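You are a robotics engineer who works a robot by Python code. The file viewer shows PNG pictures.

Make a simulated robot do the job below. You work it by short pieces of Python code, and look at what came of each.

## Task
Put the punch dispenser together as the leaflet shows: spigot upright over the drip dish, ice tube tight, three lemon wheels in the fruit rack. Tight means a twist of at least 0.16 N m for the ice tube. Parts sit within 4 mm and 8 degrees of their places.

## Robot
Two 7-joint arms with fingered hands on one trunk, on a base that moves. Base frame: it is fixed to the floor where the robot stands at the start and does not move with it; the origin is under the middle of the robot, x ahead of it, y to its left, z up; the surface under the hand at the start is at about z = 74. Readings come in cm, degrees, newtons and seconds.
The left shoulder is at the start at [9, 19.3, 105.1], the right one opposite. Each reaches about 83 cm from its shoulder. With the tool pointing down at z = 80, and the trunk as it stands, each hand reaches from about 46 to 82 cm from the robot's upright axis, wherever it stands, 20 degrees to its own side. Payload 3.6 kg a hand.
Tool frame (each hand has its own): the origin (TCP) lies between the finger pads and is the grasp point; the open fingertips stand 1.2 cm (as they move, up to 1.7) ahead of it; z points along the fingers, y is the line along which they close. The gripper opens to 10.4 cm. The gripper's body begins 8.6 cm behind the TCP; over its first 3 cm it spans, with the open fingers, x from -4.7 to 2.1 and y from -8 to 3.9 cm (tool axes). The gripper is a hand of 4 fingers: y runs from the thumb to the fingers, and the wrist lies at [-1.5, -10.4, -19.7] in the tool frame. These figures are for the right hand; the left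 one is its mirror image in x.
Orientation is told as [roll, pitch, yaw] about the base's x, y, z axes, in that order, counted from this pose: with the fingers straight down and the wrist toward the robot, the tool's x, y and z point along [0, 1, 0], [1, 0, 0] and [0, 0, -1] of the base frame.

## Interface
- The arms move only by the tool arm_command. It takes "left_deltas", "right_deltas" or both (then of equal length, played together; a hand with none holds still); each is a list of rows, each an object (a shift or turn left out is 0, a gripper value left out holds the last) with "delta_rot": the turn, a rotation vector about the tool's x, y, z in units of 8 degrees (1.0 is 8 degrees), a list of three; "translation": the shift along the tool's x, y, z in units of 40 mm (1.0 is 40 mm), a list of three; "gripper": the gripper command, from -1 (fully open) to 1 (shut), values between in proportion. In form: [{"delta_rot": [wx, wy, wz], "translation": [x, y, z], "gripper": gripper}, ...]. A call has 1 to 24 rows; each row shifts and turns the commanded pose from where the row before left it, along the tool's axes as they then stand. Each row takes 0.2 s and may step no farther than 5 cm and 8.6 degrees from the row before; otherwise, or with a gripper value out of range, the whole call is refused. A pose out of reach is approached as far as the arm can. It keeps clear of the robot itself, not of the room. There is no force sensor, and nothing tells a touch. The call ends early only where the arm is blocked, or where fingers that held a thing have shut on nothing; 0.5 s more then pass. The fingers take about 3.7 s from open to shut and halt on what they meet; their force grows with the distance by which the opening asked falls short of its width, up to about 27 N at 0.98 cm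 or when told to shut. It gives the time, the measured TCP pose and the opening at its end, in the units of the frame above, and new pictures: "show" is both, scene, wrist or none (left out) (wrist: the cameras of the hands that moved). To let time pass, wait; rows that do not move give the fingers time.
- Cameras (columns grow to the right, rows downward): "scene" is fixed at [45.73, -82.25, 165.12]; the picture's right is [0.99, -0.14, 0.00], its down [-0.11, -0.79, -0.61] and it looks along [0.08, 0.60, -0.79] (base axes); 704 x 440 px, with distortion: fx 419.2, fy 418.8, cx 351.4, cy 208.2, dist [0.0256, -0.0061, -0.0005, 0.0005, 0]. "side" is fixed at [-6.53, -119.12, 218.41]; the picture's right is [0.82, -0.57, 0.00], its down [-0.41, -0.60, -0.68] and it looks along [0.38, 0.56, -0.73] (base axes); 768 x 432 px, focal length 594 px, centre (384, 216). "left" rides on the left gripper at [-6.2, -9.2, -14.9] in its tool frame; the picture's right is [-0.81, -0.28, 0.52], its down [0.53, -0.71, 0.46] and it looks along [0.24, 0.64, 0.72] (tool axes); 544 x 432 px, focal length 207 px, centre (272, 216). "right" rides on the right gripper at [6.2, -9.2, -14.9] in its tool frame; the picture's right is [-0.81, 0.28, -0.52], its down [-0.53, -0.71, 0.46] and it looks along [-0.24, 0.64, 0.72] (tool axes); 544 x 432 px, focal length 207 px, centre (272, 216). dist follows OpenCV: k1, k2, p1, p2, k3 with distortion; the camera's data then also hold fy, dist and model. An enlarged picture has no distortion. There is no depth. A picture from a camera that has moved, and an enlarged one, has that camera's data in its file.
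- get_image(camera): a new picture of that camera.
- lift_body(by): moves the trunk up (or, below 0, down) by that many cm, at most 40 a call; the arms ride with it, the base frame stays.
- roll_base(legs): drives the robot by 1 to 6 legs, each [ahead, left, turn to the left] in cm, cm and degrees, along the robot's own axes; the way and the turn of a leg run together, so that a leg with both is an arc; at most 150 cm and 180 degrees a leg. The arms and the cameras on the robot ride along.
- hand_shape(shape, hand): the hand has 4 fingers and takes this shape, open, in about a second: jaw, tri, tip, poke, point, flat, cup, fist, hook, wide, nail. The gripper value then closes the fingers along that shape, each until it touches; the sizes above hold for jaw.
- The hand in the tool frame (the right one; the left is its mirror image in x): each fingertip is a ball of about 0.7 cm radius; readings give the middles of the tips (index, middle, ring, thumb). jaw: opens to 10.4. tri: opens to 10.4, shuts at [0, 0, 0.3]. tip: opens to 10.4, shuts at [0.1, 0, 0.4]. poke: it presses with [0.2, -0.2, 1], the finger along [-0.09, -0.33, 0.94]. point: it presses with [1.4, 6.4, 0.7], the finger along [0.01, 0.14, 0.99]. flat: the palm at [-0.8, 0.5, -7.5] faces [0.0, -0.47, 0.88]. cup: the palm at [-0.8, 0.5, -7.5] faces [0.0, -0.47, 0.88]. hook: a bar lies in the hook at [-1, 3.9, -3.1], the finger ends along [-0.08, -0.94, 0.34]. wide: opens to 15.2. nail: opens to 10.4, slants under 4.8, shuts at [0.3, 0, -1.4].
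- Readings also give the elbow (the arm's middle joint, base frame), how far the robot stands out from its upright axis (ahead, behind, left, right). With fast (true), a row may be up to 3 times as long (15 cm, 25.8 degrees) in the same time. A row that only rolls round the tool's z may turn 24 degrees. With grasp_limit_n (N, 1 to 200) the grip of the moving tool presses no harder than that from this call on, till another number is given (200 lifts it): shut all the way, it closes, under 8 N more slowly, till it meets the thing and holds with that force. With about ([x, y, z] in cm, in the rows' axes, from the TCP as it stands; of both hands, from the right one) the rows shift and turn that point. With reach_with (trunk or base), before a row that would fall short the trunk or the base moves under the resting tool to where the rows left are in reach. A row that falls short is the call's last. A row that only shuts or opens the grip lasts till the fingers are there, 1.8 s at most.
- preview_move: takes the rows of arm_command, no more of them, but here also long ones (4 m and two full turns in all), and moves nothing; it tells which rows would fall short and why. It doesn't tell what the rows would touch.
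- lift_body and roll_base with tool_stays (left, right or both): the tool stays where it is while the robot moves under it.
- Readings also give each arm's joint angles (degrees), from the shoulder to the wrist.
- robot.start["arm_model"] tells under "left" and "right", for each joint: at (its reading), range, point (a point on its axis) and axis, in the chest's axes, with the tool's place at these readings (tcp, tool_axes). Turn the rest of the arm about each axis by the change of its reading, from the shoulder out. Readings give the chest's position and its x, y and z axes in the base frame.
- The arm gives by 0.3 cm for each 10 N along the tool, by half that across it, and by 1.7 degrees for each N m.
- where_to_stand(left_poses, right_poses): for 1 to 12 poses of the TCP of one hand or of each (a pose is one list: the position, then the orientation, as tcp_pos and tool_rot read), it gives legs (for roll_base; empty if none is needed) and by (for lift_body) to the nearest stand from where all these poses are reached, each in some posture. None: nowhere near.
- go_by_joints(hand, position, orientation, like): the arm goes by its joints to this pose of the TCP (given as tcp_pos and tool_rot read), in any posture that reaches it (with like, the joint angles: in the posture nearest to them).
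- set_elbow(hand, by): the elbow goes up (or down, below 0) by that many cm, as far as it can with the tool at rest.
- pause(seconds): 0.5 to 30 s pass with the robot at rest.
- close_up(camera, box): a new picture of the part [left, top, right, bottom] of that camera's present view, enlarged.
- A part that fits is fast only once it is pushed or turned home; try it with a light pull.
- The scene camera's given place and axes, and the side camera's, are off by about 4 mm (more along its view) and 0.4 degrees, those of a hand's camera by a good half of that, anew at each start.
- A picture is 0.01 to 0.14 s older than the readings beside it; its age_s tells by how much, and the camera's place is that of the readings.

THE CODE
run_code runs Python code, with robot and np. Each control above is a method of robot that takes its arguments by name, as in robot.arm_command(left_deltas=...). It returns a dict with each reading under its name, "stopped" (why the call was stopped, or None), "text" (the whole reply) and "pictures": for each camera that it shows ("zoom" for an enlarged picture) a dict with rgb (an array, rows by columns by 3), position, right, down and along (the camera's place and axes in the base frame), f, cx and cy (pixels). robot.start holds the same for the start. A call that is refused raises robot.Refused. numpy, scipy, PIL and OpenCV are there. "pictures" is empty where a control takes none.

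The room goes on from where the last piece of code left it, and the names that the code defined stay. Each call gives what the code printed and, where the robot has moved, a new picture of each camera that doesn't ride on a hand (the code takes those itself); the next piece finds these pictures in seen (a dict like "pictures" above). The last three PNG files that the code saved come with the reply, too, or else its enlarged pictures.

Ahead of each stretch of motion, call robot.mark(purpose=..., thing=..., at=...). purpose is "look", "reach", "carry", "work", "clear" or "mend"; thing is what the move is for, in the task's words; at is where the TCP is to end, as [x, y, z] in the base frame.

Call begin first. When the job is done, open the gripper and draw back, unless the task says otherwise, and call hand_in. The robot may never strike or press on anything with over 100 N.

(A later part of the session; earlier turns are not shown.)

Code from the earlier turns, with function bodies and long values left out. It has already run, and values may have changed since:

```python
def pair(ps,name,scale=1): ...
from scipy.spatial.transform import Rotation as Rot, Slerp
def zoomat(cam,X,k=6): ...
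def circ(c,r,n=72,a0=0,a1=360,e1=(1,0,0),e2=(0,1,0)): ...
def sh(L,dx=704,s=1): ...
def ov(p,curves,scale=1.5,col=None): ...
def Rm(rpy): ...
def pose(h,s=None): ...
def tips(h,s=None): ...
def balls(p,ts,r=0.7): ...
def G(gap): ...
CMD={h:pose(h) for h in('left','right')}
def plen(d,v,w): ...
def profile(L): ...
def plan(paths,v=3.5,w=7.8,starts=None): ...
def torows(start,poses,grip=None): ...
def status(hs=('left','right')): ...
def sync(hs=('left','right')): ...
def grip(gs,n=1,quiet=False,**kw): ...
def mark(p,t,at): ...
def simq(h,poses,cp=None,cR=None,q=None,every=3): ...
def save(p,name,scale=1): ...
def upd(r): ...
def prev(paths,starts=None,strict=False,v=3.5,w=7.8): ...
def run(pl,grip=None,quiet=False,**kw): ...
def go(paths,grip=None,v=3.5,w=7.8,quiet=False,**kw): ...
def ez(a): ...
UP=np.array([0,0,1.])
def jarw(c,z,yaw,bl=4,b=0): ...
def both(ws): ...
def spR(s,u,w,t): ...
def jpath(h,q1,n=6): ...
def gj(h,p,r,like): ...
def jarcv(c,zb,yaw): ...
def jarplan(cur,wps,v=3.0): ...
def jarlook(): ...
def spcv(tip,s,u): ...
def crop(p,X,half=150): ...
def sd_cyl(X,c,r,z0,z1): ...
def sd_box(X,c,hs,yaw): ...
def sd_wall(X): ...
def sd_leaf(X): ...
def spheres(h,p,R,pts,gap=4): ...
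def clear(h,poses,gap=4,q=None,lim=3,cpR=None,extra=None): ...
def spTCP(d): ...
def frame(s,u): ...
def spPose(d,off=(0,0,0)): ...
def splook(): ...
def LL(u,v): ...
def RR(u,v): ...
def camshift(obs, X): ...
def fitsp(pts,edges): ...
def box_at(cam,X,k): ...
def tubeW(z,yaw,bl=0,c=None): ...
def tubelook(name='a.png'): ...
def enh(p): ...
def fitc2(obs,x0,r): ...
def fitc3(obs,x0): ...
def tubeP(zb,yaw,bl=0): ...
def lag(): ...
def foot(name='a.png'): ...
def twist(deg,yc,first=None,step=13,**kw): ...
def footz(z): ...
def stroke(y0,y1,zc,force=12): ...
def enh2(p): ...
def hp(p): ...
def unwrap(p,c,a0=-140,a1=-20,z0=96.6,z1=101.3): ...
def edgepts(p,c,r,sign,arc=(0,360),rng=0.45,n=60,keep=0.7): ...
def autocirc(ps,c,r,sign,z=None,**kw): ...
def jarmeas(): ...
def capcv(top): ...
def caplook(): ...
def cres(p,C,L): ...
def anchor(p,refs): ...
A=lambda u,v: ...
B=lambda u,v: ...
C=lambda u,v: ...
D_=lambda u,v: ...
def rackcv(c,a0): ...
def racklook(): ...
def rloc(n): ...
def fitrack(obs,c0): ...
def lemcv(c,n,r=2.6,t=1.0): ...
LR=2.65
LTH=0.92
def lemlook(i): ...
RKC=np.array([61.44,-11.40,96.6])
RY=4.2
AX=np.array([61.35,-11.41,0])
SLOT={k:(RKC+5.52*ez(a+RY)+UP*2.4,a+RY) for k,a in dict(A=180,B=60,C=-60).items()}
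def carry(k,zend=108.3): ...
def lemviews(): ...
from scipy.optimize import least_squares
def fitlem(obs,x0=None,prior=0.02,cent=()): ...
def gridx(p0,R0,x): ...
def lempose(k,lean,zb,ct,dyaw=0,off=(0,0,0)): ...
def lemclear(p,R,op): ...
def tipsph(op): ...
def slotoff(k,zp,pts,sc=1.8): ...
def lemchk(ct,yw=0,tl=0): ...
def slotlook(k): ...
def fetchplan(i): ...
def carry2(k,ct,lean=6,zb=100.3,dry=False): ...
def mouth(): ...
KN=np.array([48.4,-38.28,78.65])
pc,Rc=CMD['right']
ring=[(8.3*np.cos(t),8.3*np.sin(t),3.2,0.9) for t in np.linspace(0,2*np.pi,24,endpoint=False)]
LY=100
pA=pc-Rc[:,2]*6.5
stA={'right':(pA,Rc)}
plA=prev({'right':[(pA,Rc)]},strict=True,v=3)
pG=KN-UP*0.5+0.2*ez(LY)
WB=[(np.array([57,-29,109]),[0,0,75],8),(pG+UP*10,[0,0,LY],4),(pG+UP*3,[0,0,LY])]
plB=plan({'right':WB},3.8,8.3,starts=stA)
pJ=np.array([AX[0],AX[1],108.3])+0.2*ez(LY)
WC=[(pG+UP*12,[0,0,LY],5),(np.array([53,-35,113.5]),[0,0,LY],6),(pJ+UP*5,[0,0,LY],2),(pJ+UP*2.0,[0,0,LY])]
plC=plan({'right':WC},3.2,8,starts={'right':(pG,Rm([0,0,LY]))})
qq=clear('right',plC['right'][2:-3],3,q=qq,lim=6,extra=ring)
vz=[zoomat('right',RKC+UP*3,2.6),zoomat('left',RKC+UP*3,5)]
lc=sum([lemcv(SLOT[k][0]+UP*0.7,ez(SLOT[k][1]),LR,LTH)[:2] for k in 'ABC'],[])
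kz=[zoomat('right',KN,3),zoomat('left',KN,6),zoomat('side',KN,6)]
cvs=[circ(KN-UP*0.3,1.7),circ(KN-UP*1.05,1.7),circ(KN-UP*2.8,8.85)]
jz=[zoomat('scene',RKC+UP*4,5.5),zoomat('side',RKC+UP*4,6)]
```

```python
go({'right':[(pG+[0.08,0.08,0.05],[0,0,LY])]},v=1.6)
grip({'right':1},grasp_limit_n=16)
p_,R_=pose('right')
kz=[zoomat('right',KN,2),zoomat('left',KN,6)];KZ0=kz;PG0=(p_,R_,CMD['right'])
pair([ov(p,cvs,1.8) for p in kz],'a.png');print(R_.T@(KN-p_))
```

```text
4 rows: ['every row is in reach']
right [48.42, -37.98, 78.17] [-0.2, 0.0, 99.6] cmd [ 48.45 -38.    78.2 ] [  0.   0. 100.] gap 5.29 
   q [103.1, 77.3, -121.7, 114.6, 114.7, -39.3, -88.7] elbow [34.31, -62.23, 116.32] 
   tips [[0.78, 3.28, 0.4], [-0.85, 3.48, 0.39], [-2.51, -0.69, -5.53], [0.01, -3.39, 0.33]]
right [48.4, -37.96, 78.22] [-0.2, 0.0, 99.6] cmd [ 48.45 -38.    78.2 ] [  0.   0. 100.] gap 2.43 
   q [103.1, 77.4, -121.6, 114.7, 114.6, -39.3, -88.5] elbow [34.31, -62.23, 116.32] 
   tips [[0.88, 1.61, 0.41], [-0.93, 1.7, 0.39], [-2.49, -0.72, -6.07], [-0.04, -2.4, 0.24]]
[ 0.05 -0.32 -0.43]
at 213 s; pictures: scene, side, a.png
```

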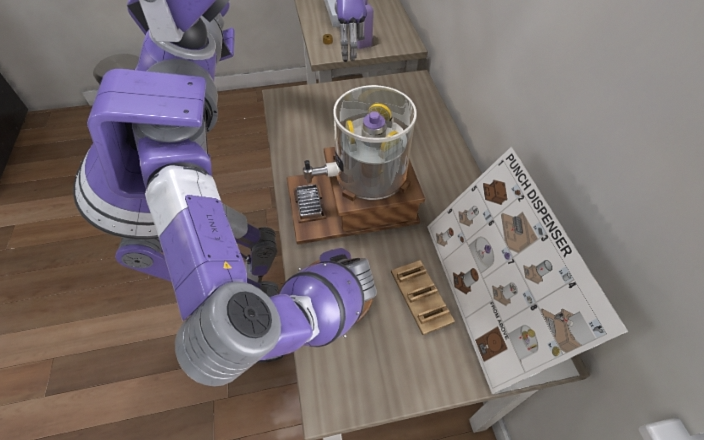

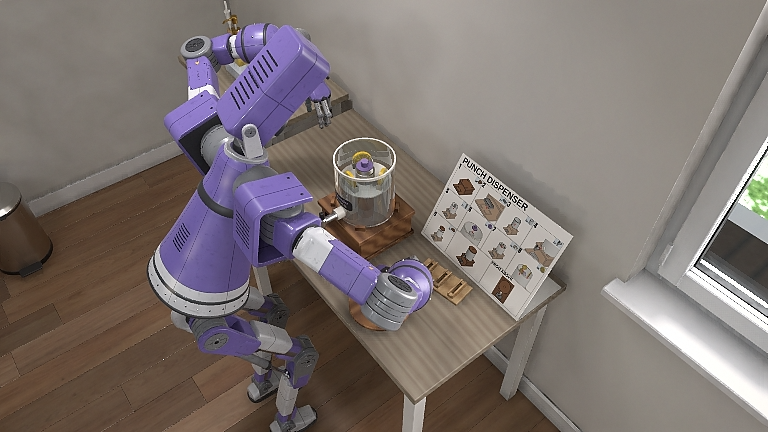

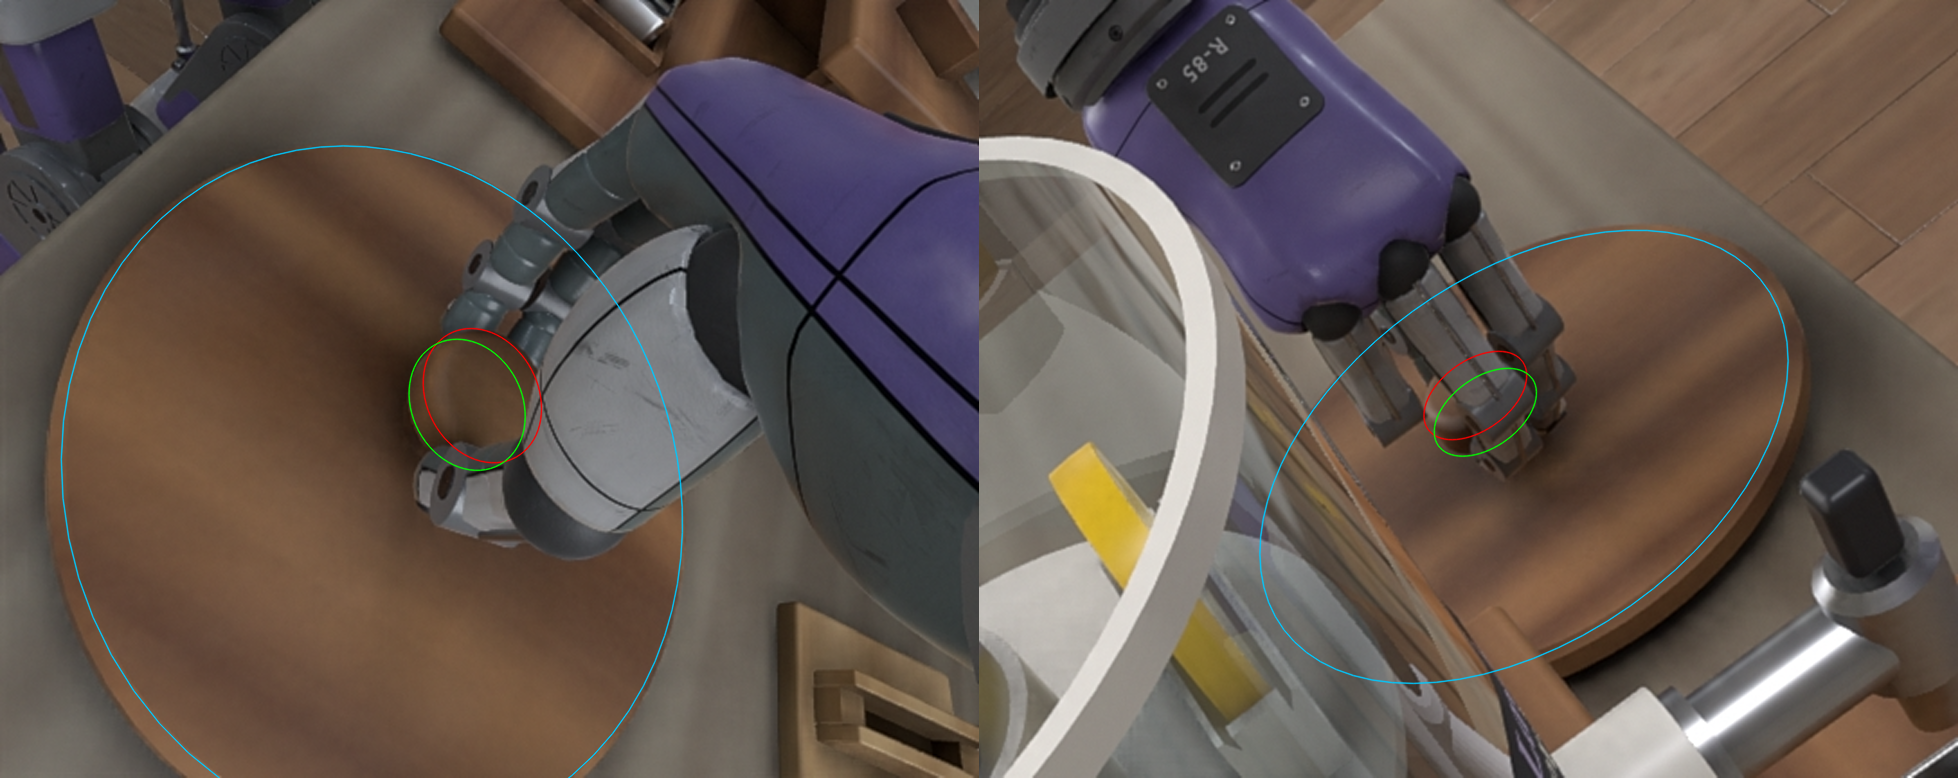

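```python
mark('carry','lid',pJ)
pc,Rc=CMD['right'];go({'right':[(pc+UP*7,Rc)]},v=2.5)
p_,R_=pose('right');kt=PG0[1].T@(KN-PG0[0])
def lidcv(p_,R_):
    K=p_+R_@kt;e1,e2,u=R_[:,0],R_[:,1],-R_[:,2]
    return [circ(K-u*d,r,e1=e1,e2=e2) for d,r in((0.3,1.7),(1.05,1.7),(2.8,8.85),(3.75,9.1))]
kz=[zoomat('right',p_+R_@kt,2),zoomat('left',p_-UP*2,5)]
pair([ov(p,lidcv(p_,R_),1.8) for p in kz],'a.png')
```

```text
5 rows: ['every row is in reach']
right [48.25, -38.02, 85.12] [-0.2, 0.1, 99.6] cmd [ 48.45 -38.    85.2 ] [  0.   0. 100.] gap 2.29 
   q [109.8, 85.3, -115.4, 123.4, 112.1, -50.4, -80.0] elbow [30.69, -63.19, 118.15] 
   tips [[1.02, 1.54, 0.31], [-0.93, 1.7, 0.39], [-2.58, -0.39, -6.59], [-0.01, -2.29, 0.35]]
at 215 s; pictures: scene, side, a.png
```

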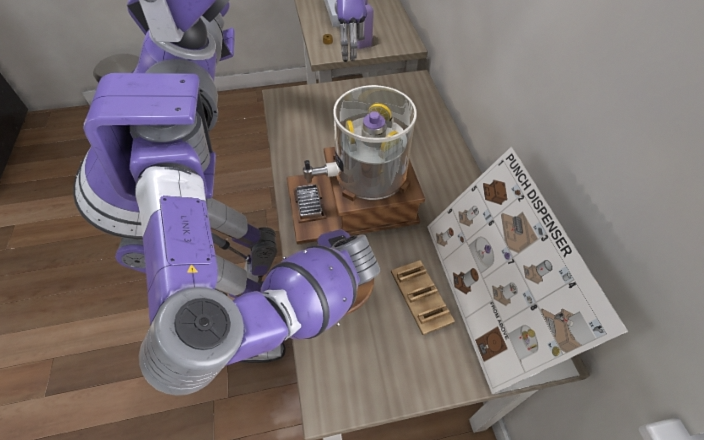

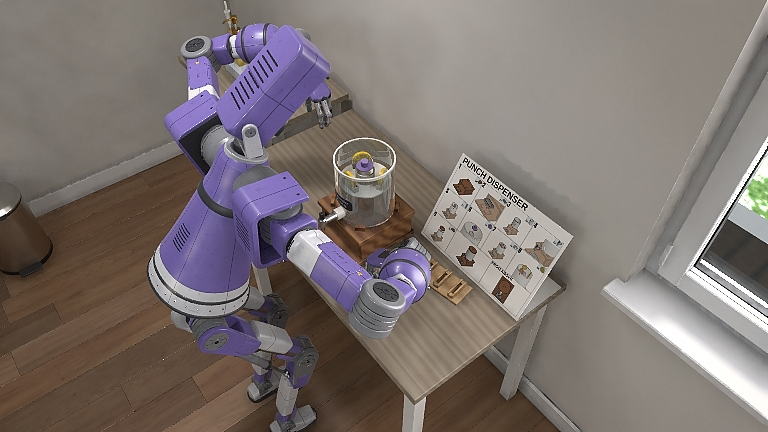

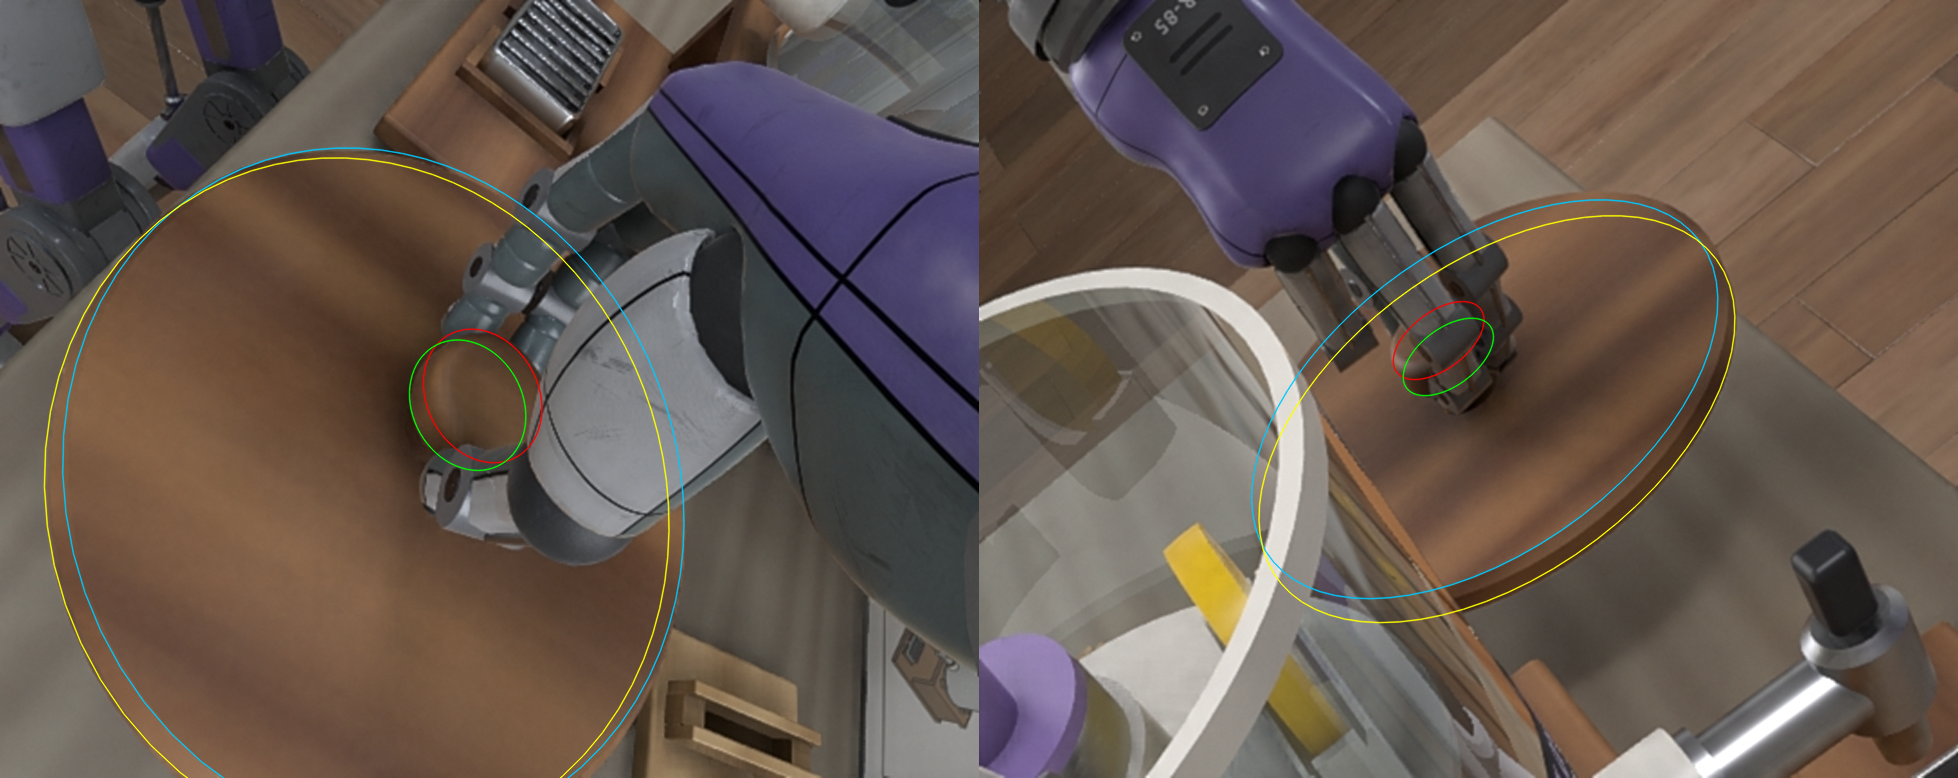

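```python
pc,Rc=CMD['right'];pJ=np.array([AX[0],AX[1],108.45])-Rc@(kt*[1,1,0])
WC=[(pc+UP*6,Rc,5),(np.array([53,-35,113.5]),Rc,6),(pJ+UP*4.8,Rc,2),(pJ+UP*1.9,Rc)]
pl=prev({'right':WC},strict=True,v=3.2);clear('right',pl['right'][:-3],3,lim=6,extra=ring)
run(pl)
def lidlook():
    p_,R_=pose('right');J=np.array([AX[0],AX[1],105.15])
    z=[zoomat('right',J,1.6),zoomat('left',J,4),zoomat('scene',J,5),zoomat('side',J,6)]
    cv=lidcv(p_,R_)[2:]+[circ(J,9.1)]
    pair([ov(p,cv,1.8) for p in z[:2]],'a.png');pair(z[:2],'b.png',1.8);pair(z[2:],'c.png',1.35);return z
z=lidlook()
```

```text
19 rows: ['every row is in reach']
right clear {'lid': (3.8, 'held', 0), 'jar': (4.2, 'held', 15)} end q [136.  41. -92. 108. 130. -66. -36.] elb [ 49. -51. 129.]
right [61.41, -11.17, 110.02] [-0.1, 0.1, 99.6] cmd [ 61.35 -11.09 110.35] [  0.   0. 100.] gap 2.31 
   q [134.9, 33.4, -96.7, 103.6, 127.5, -59.0, -36.0] elbow [51.76, -47.24, 128.97] 
   tips [[0.83, 1.65, 0.41], [-0.91, 1.73, 0.25], [-2.58, -0.39, -6.59], [-0.09, -2.4, 0.35]]
at 219 s; pictures: scene, side, a.png, b.png, c.png
```

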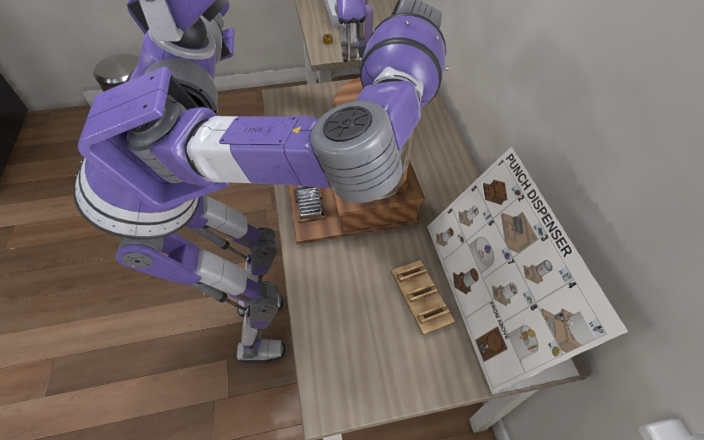

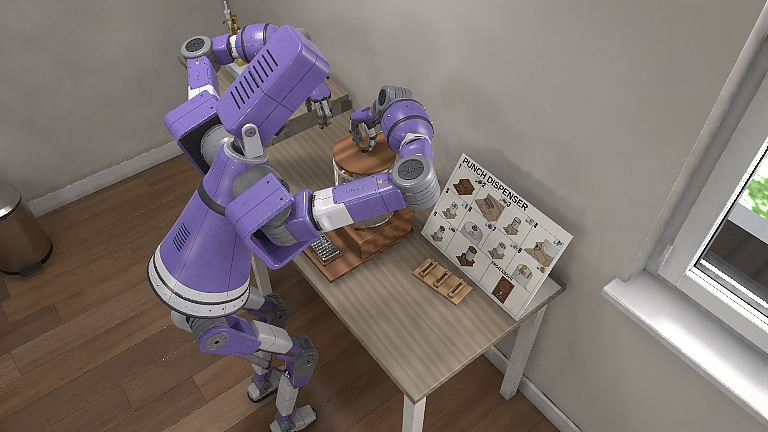

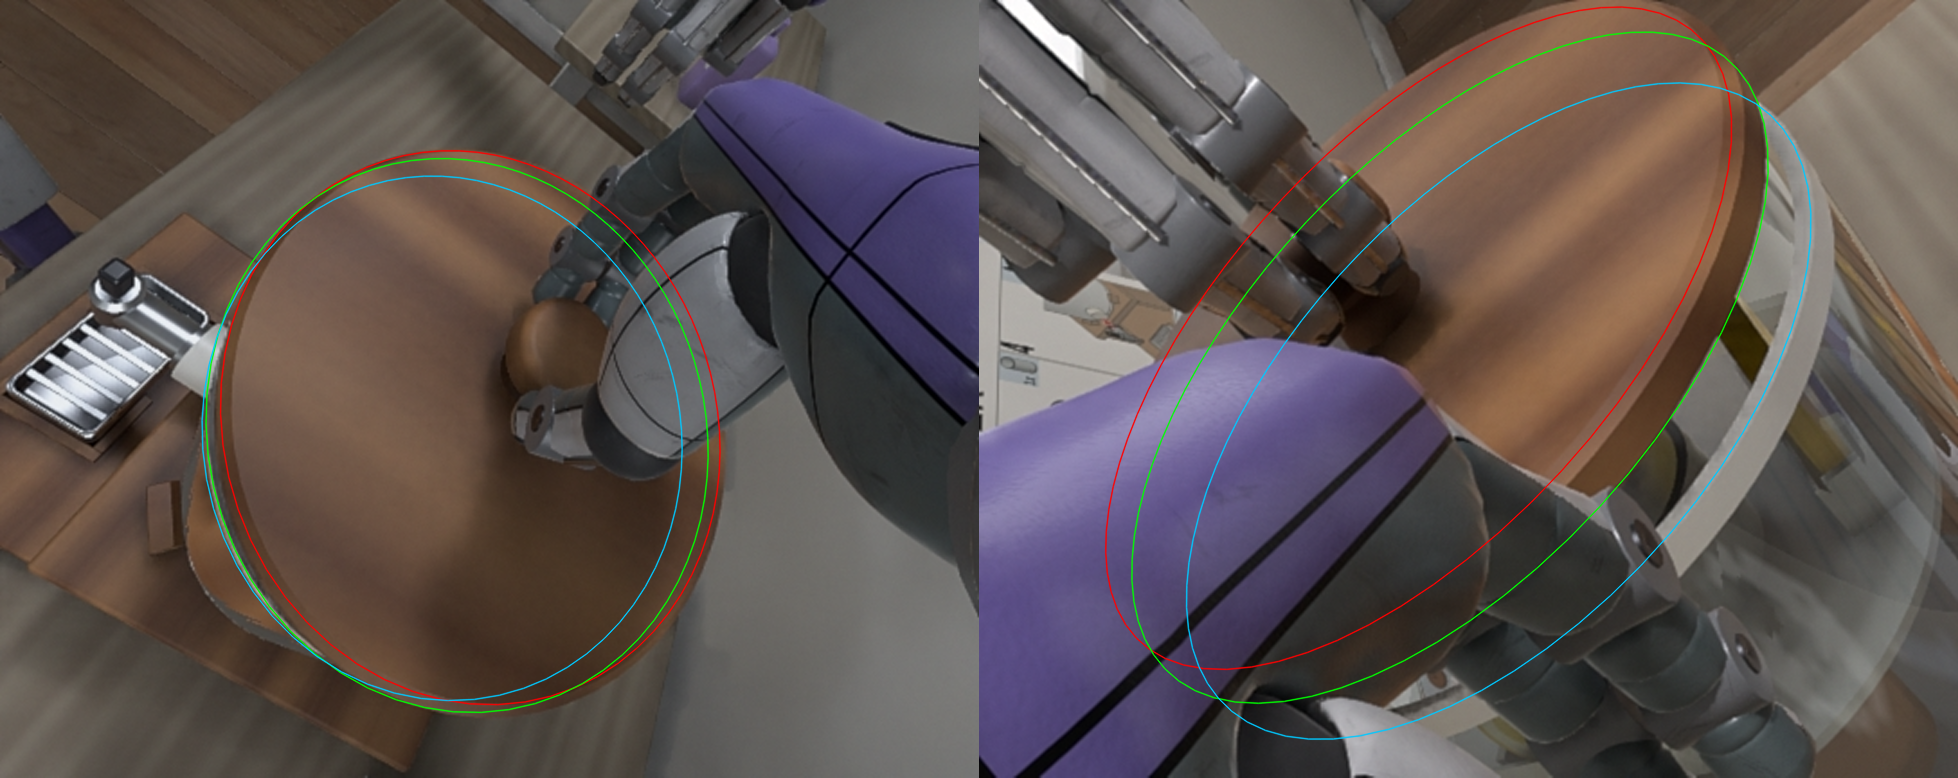

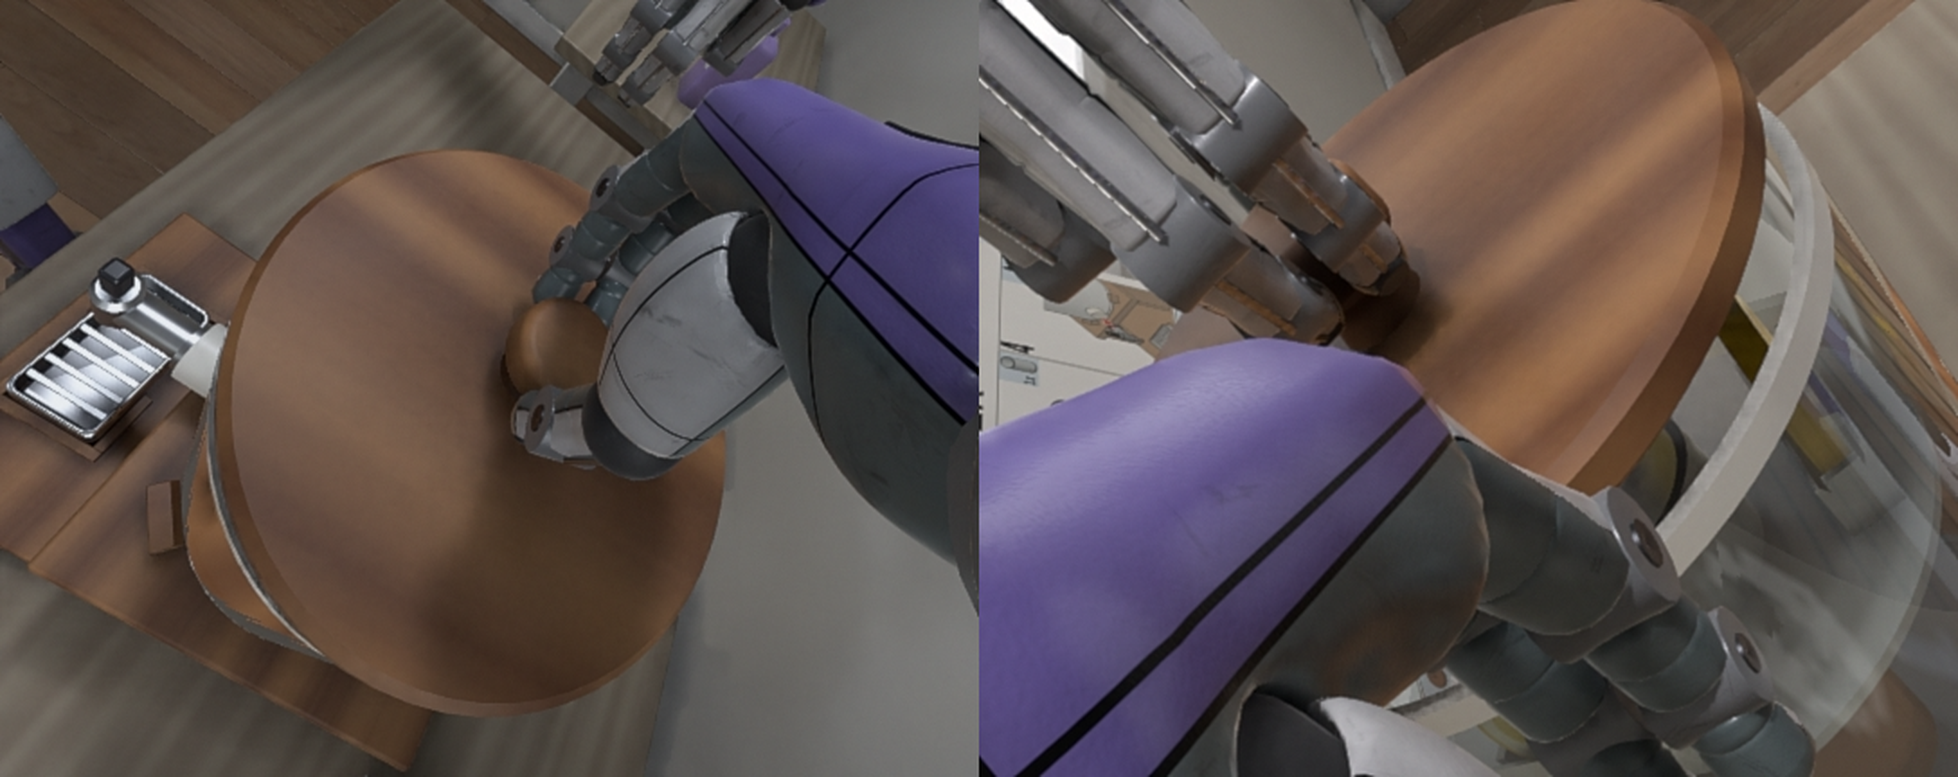

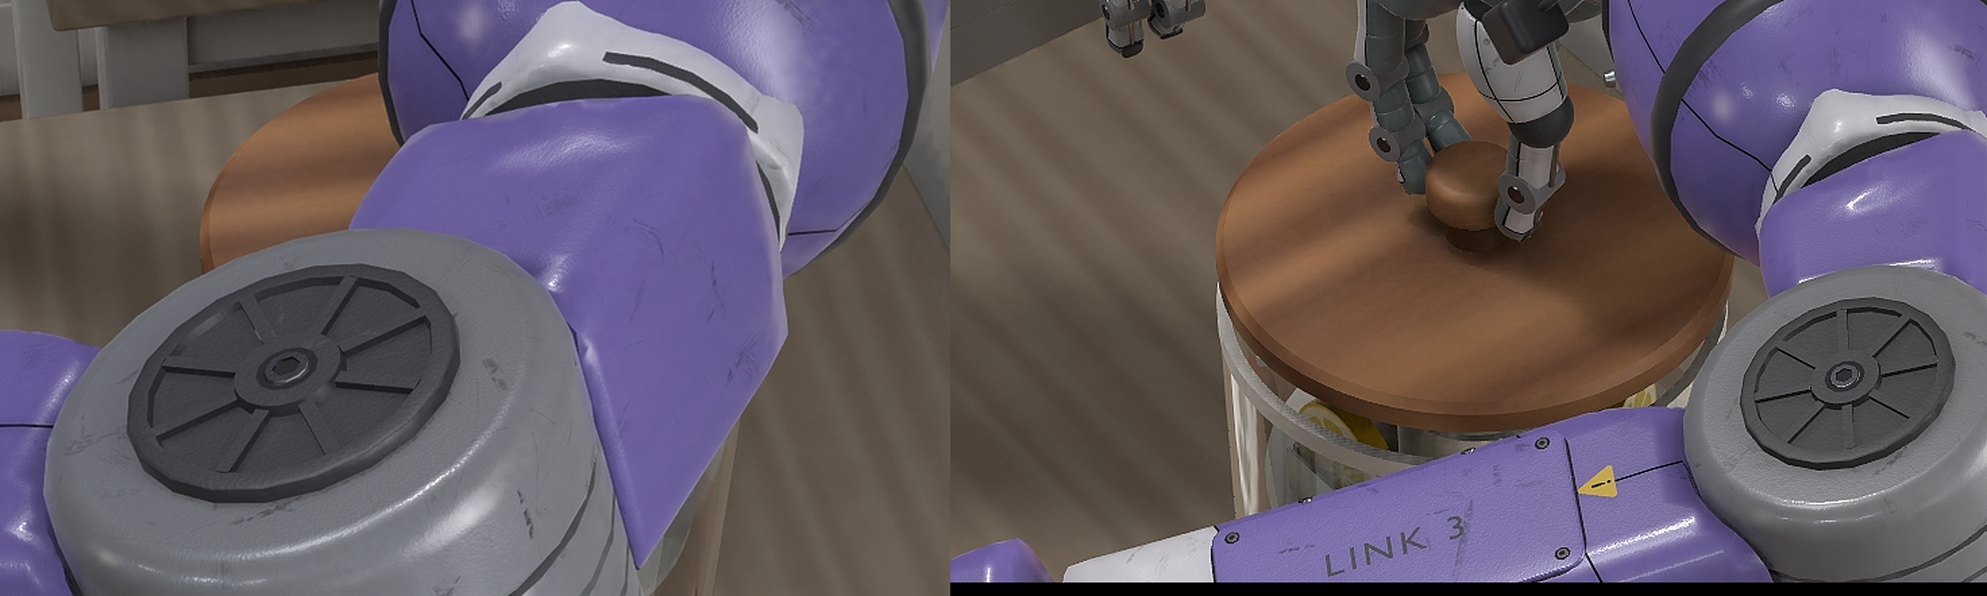

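```python
Lb=sh([(1760,110),(1766,160),(1757,230),(1737,295),(1700,370),(1660,432),(1620,483),(1390,670),(1360,688)][:7],979,1.8)
Lt=sh([(1735,75),(1746,130),(1735,200),(1705,285),(1660,365),(1610,435),(1570,483)],979,1.8)
Lr=sh([(1790,133),(1810,190),(1808,260),(1785,345),(1740,440),(1690,515),(1670,545)],979,1.8)
Rt=sh([(216,400),(224,490),(256,580),(320,655),(400,703),(490,717),(600,688),(680,610),(722,490),(228,330),(262,255),(330,189)],0,1.8)
Rr=sh([(207,420),(211,480),(232,550),(268,608),(310,651)],0,1.8)
St=sh([(1217,240),(1240,315),(1320,382),(1400,408),(1480,415),(1580,400),(1670,352),(1725,285)],950,1.35)
Sb=sh([(1221,285),(1250,342),(1320,397),(1400,424),(1480,431),(1580,415),(1670,367),(1722,305)],950,1.35)
Sr=sh([(1217,305),(1240,372),(1300,428),(1370,458),(1728,315)],950,1.35)
def fl(x):
    cl=np.array([AX[0]+x[0],AX[1]+x[1],105.15+x[2]]);Rt_=Rot.from_rotvec(np.radians([x[3],x[4],0])).as_matrix();rl=x[5];th=x[6]
    J=np.array([AX[0],AX[1],105.15]);dR,dL,dS=x[7:10],x[10:13],x[13:16]
    cb=circ(cl,rl,e1=Rt_[:,0],e2=Rt_[:,1]);ctp=cb+Rt_[:,2]*th;cr=circ(J,9.1)
    r=cres(z[1],cb+dL,Lb)+cres(z[1],ctp+dL,Lt)+cres(z[1],cr+dL,Lr)+cres(z[0],ctp+dR,Rt)+cres(z[0],cr+dR,Rr)+cres(z[3],ctp+dS,St)+cres(z[3],cb+dS,Sb)+cres(z[3],cr+dS,Sr)
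    return np.r_[r,0.25*x[7:]]
x0=np.r_[0,0,1.6,0,0,9.1,0.8,np.zeros(9)]
st=np.r_[.02,.02,.02,.2,.2,.02,.02,np.ones(9)*.02]
s=least_squares(fl,x0,jac=lambda x:np.array([(fl(x+d)-fl(x-d))/(2*d.max()) for d in np.diag(st)]).T)
print(s.x.round(2),np.sqrt(np.mean(s.fun**2)),np.sqrt(np.diag(np.linalg.inv(s.jac.T@s.jac)))[:7]*0.04)
```

```text
[ 0.07 -0.15  1.69 -0.67 -0.26  9.04  0.78  0.16 -0.   -0.2  -0.03  0.08 -0.03  0.12  0.08  0.04] 0.045696050667342746 [0.03 0.03 0.04 0.21 0.24 0.02 0.02]
at 219 s; pictures: none, as the robot has not moved
```

```python
pc,Rc=CMD['right'];R1=Rot.from_rotvec(np.radians([0.5,0.15,0])).as_matrix()@Rc;dd=np.array([-0.06,0.1,0])
mark('carry','lid',pc+dd-UP*1.72)
run({'right':[(pc+dd-UP*h,R1) for h in(0.45,0.9,1.3,1.57,1.72)]})
z=lidlook()
```

```text
right [61.45, -11.12, 108.61] [-0.3, -0.5, 99.7] cmd [ 61.29 -10.99 108.63] [  0.06  -0.52 100.  ] gap 2.35 
   q [133.1, 33.8, -97.1, 104.7, 125.8, -57.2, -36.2] elbow [52.07, -47.54, 127.93] 
   tips [[0.87, 1.63, 0.42], [-0.91, 1.73, 0.25], [-2.58, -0.39, -6.59], [-0.02, -2.37, 0.32]]
at 220 s; pictures: scene, side, a.png, b.png, c.png
```

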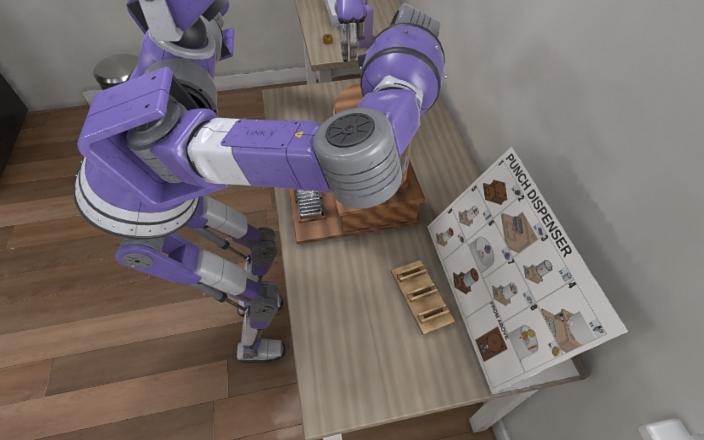

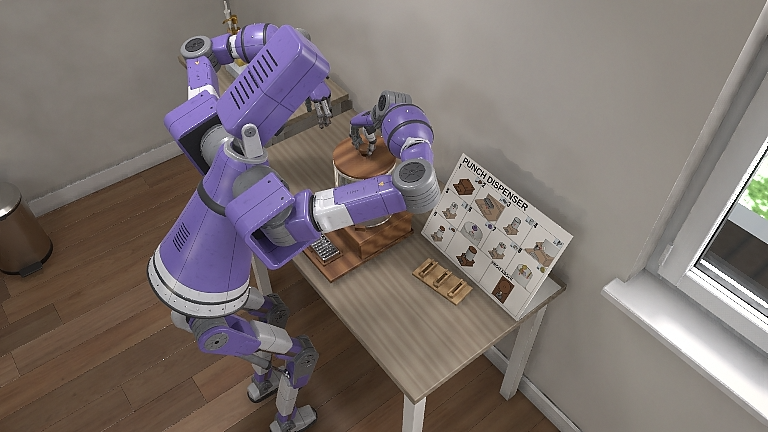

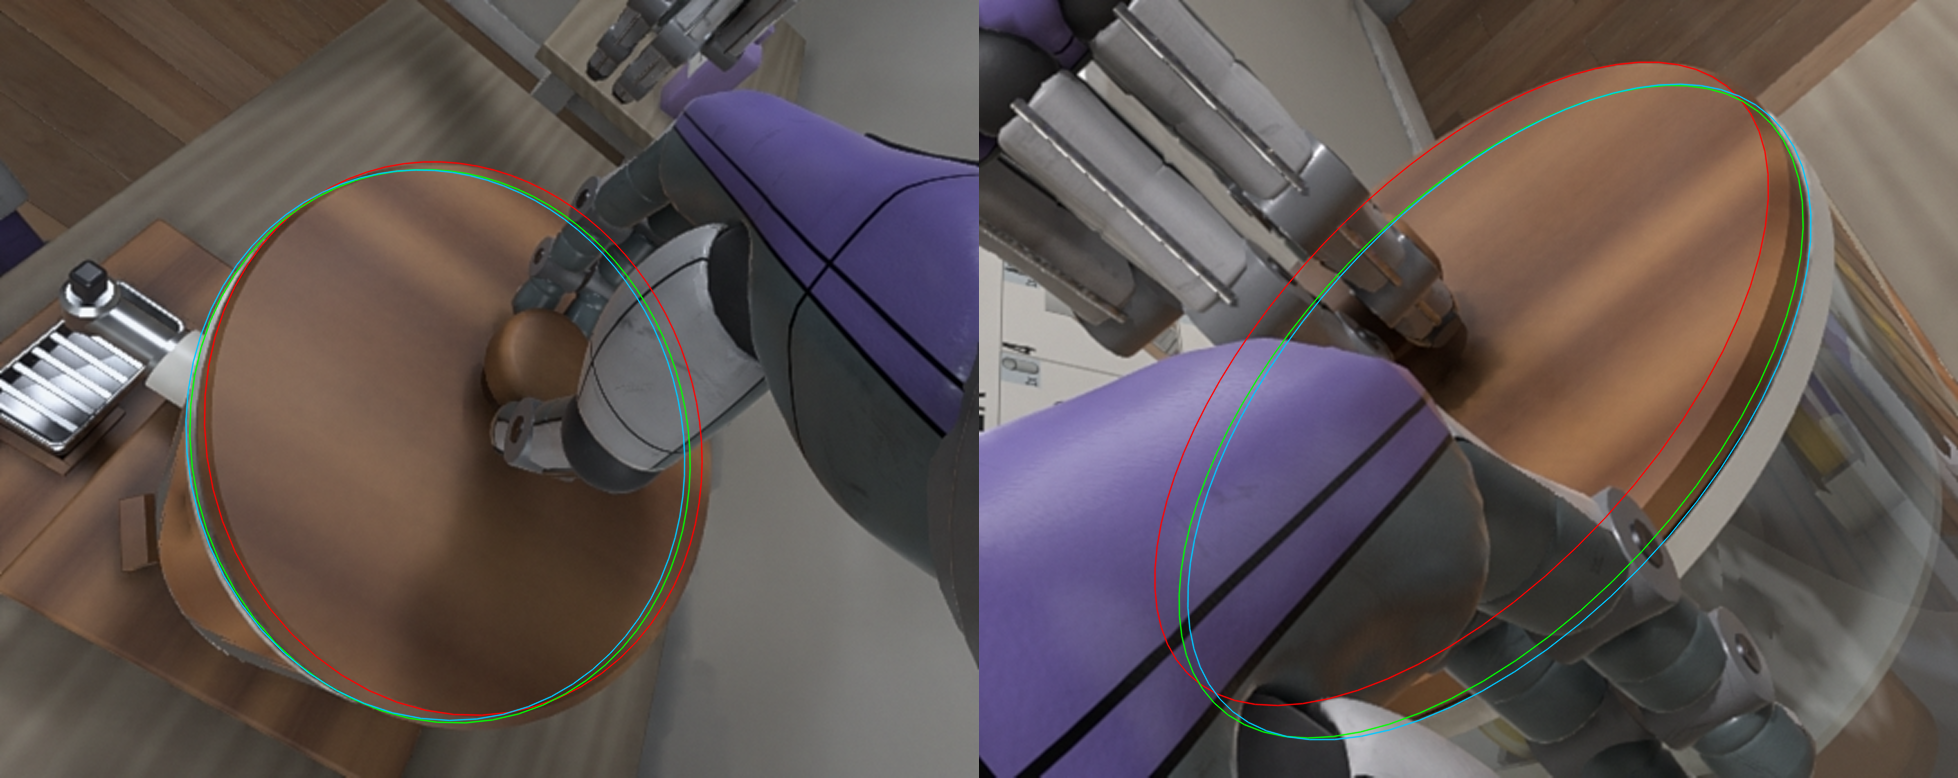

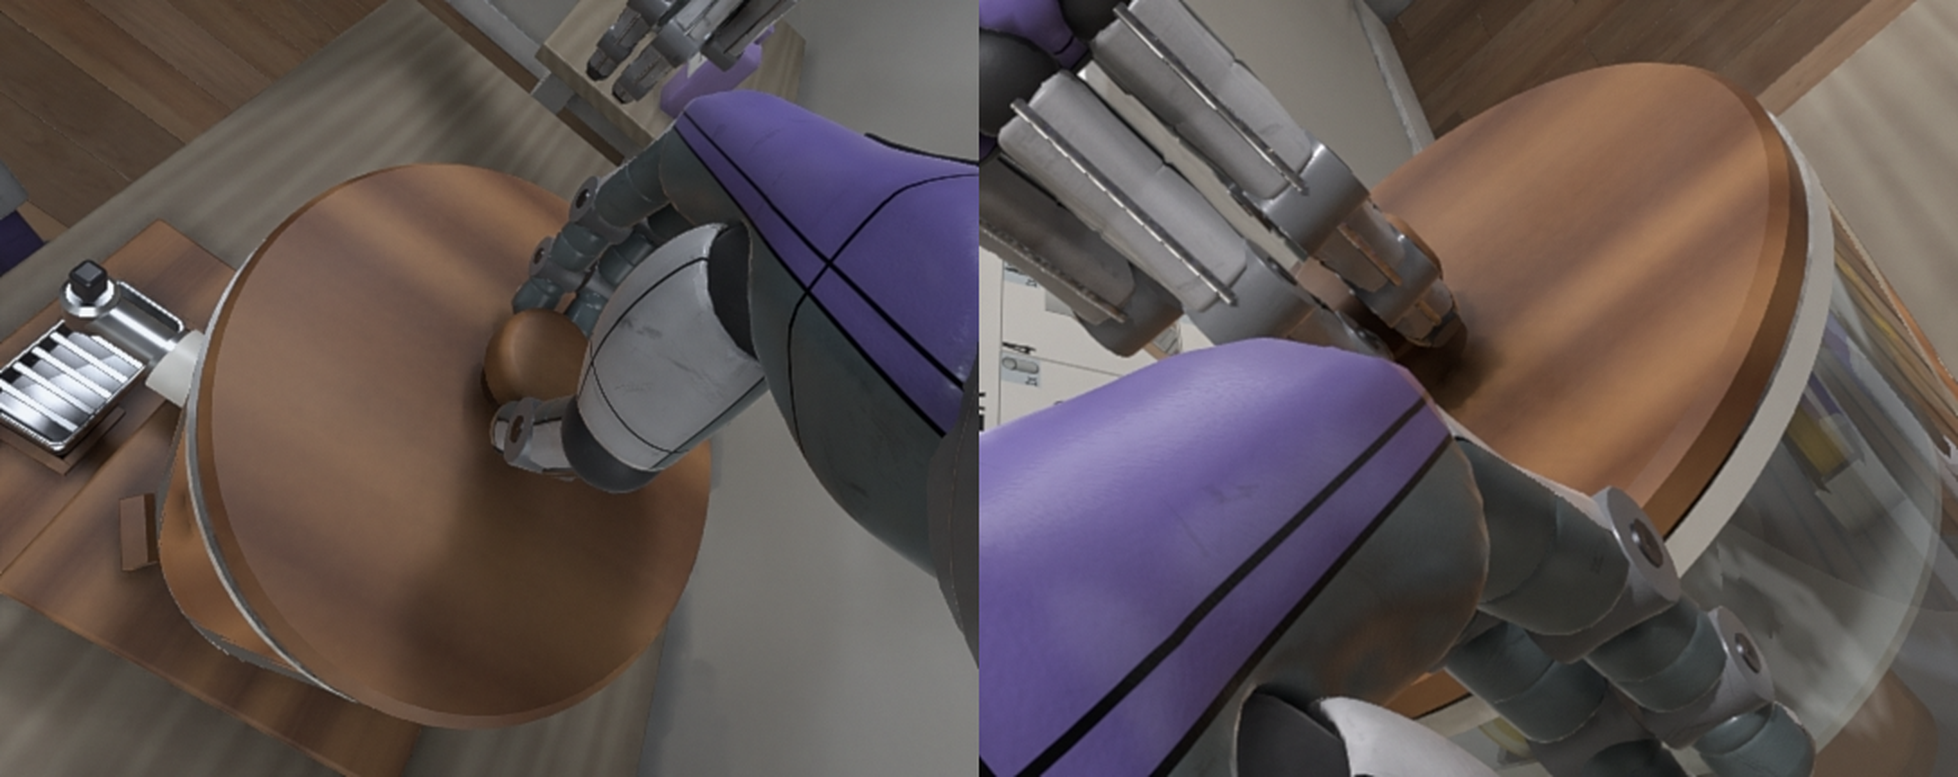

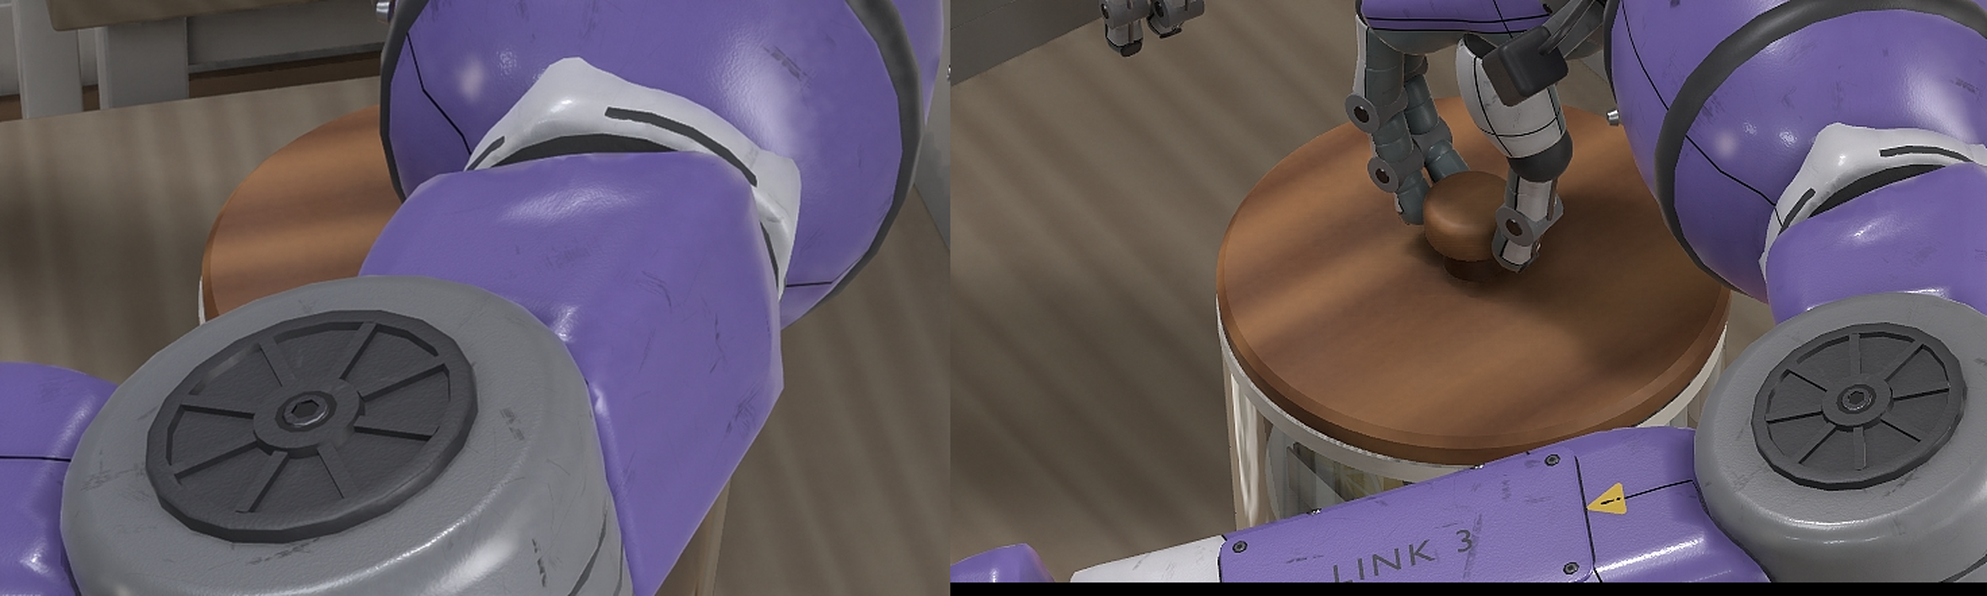

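```python
pc,Rc=CMD['right'];pe=np.array([56,-36,115.])
mark('clear','lid',pe)
grip({'right':G(5.2)})
pl_,Rl_=CMD['left']
pl=prev({'right':[(pc+UP*6.5,Rc,3),(pe,Rc)],'left':[(np.array([54,21,109.]),Rl_)]},v=3.6)
clear('right',pl['right'][2:],10,lim=8);clear('left',pl['left'],10,lim=8)
z=lidlook()
```

```text
right [61.42, -11.1, 108.58] [-0.2, -0.4, 99.7] cmd [ 61.29 -10.99 108.63] [  0.06  -0.52 100.  ] gap 5.17 
   q [133.0, 33.8, -97.2, 104.7, 125.6, -57.1, -36.1] elbow [52.07, -47.54, 127.93] 
   tips [[0.85, 3.24, 0.44], [-0.91, 3.3, 0.42], [-2.53, -0.73, -5.56], [0.01, -3.41, 0.33]]
11 rows: ['every row is in reach']
right clear {} end q [140.  73. -91. 110. 137. -88. -56.] elb [ 37. -61. 125.]
left clear {'jar': (6.5, 'finger', 0)} end q [133.  90. -91. 108. 130. -92. -66.] elb [ 28.  37. 121.]
at 222 s; pictures: scene, side, a.png, b.png, c.png
```

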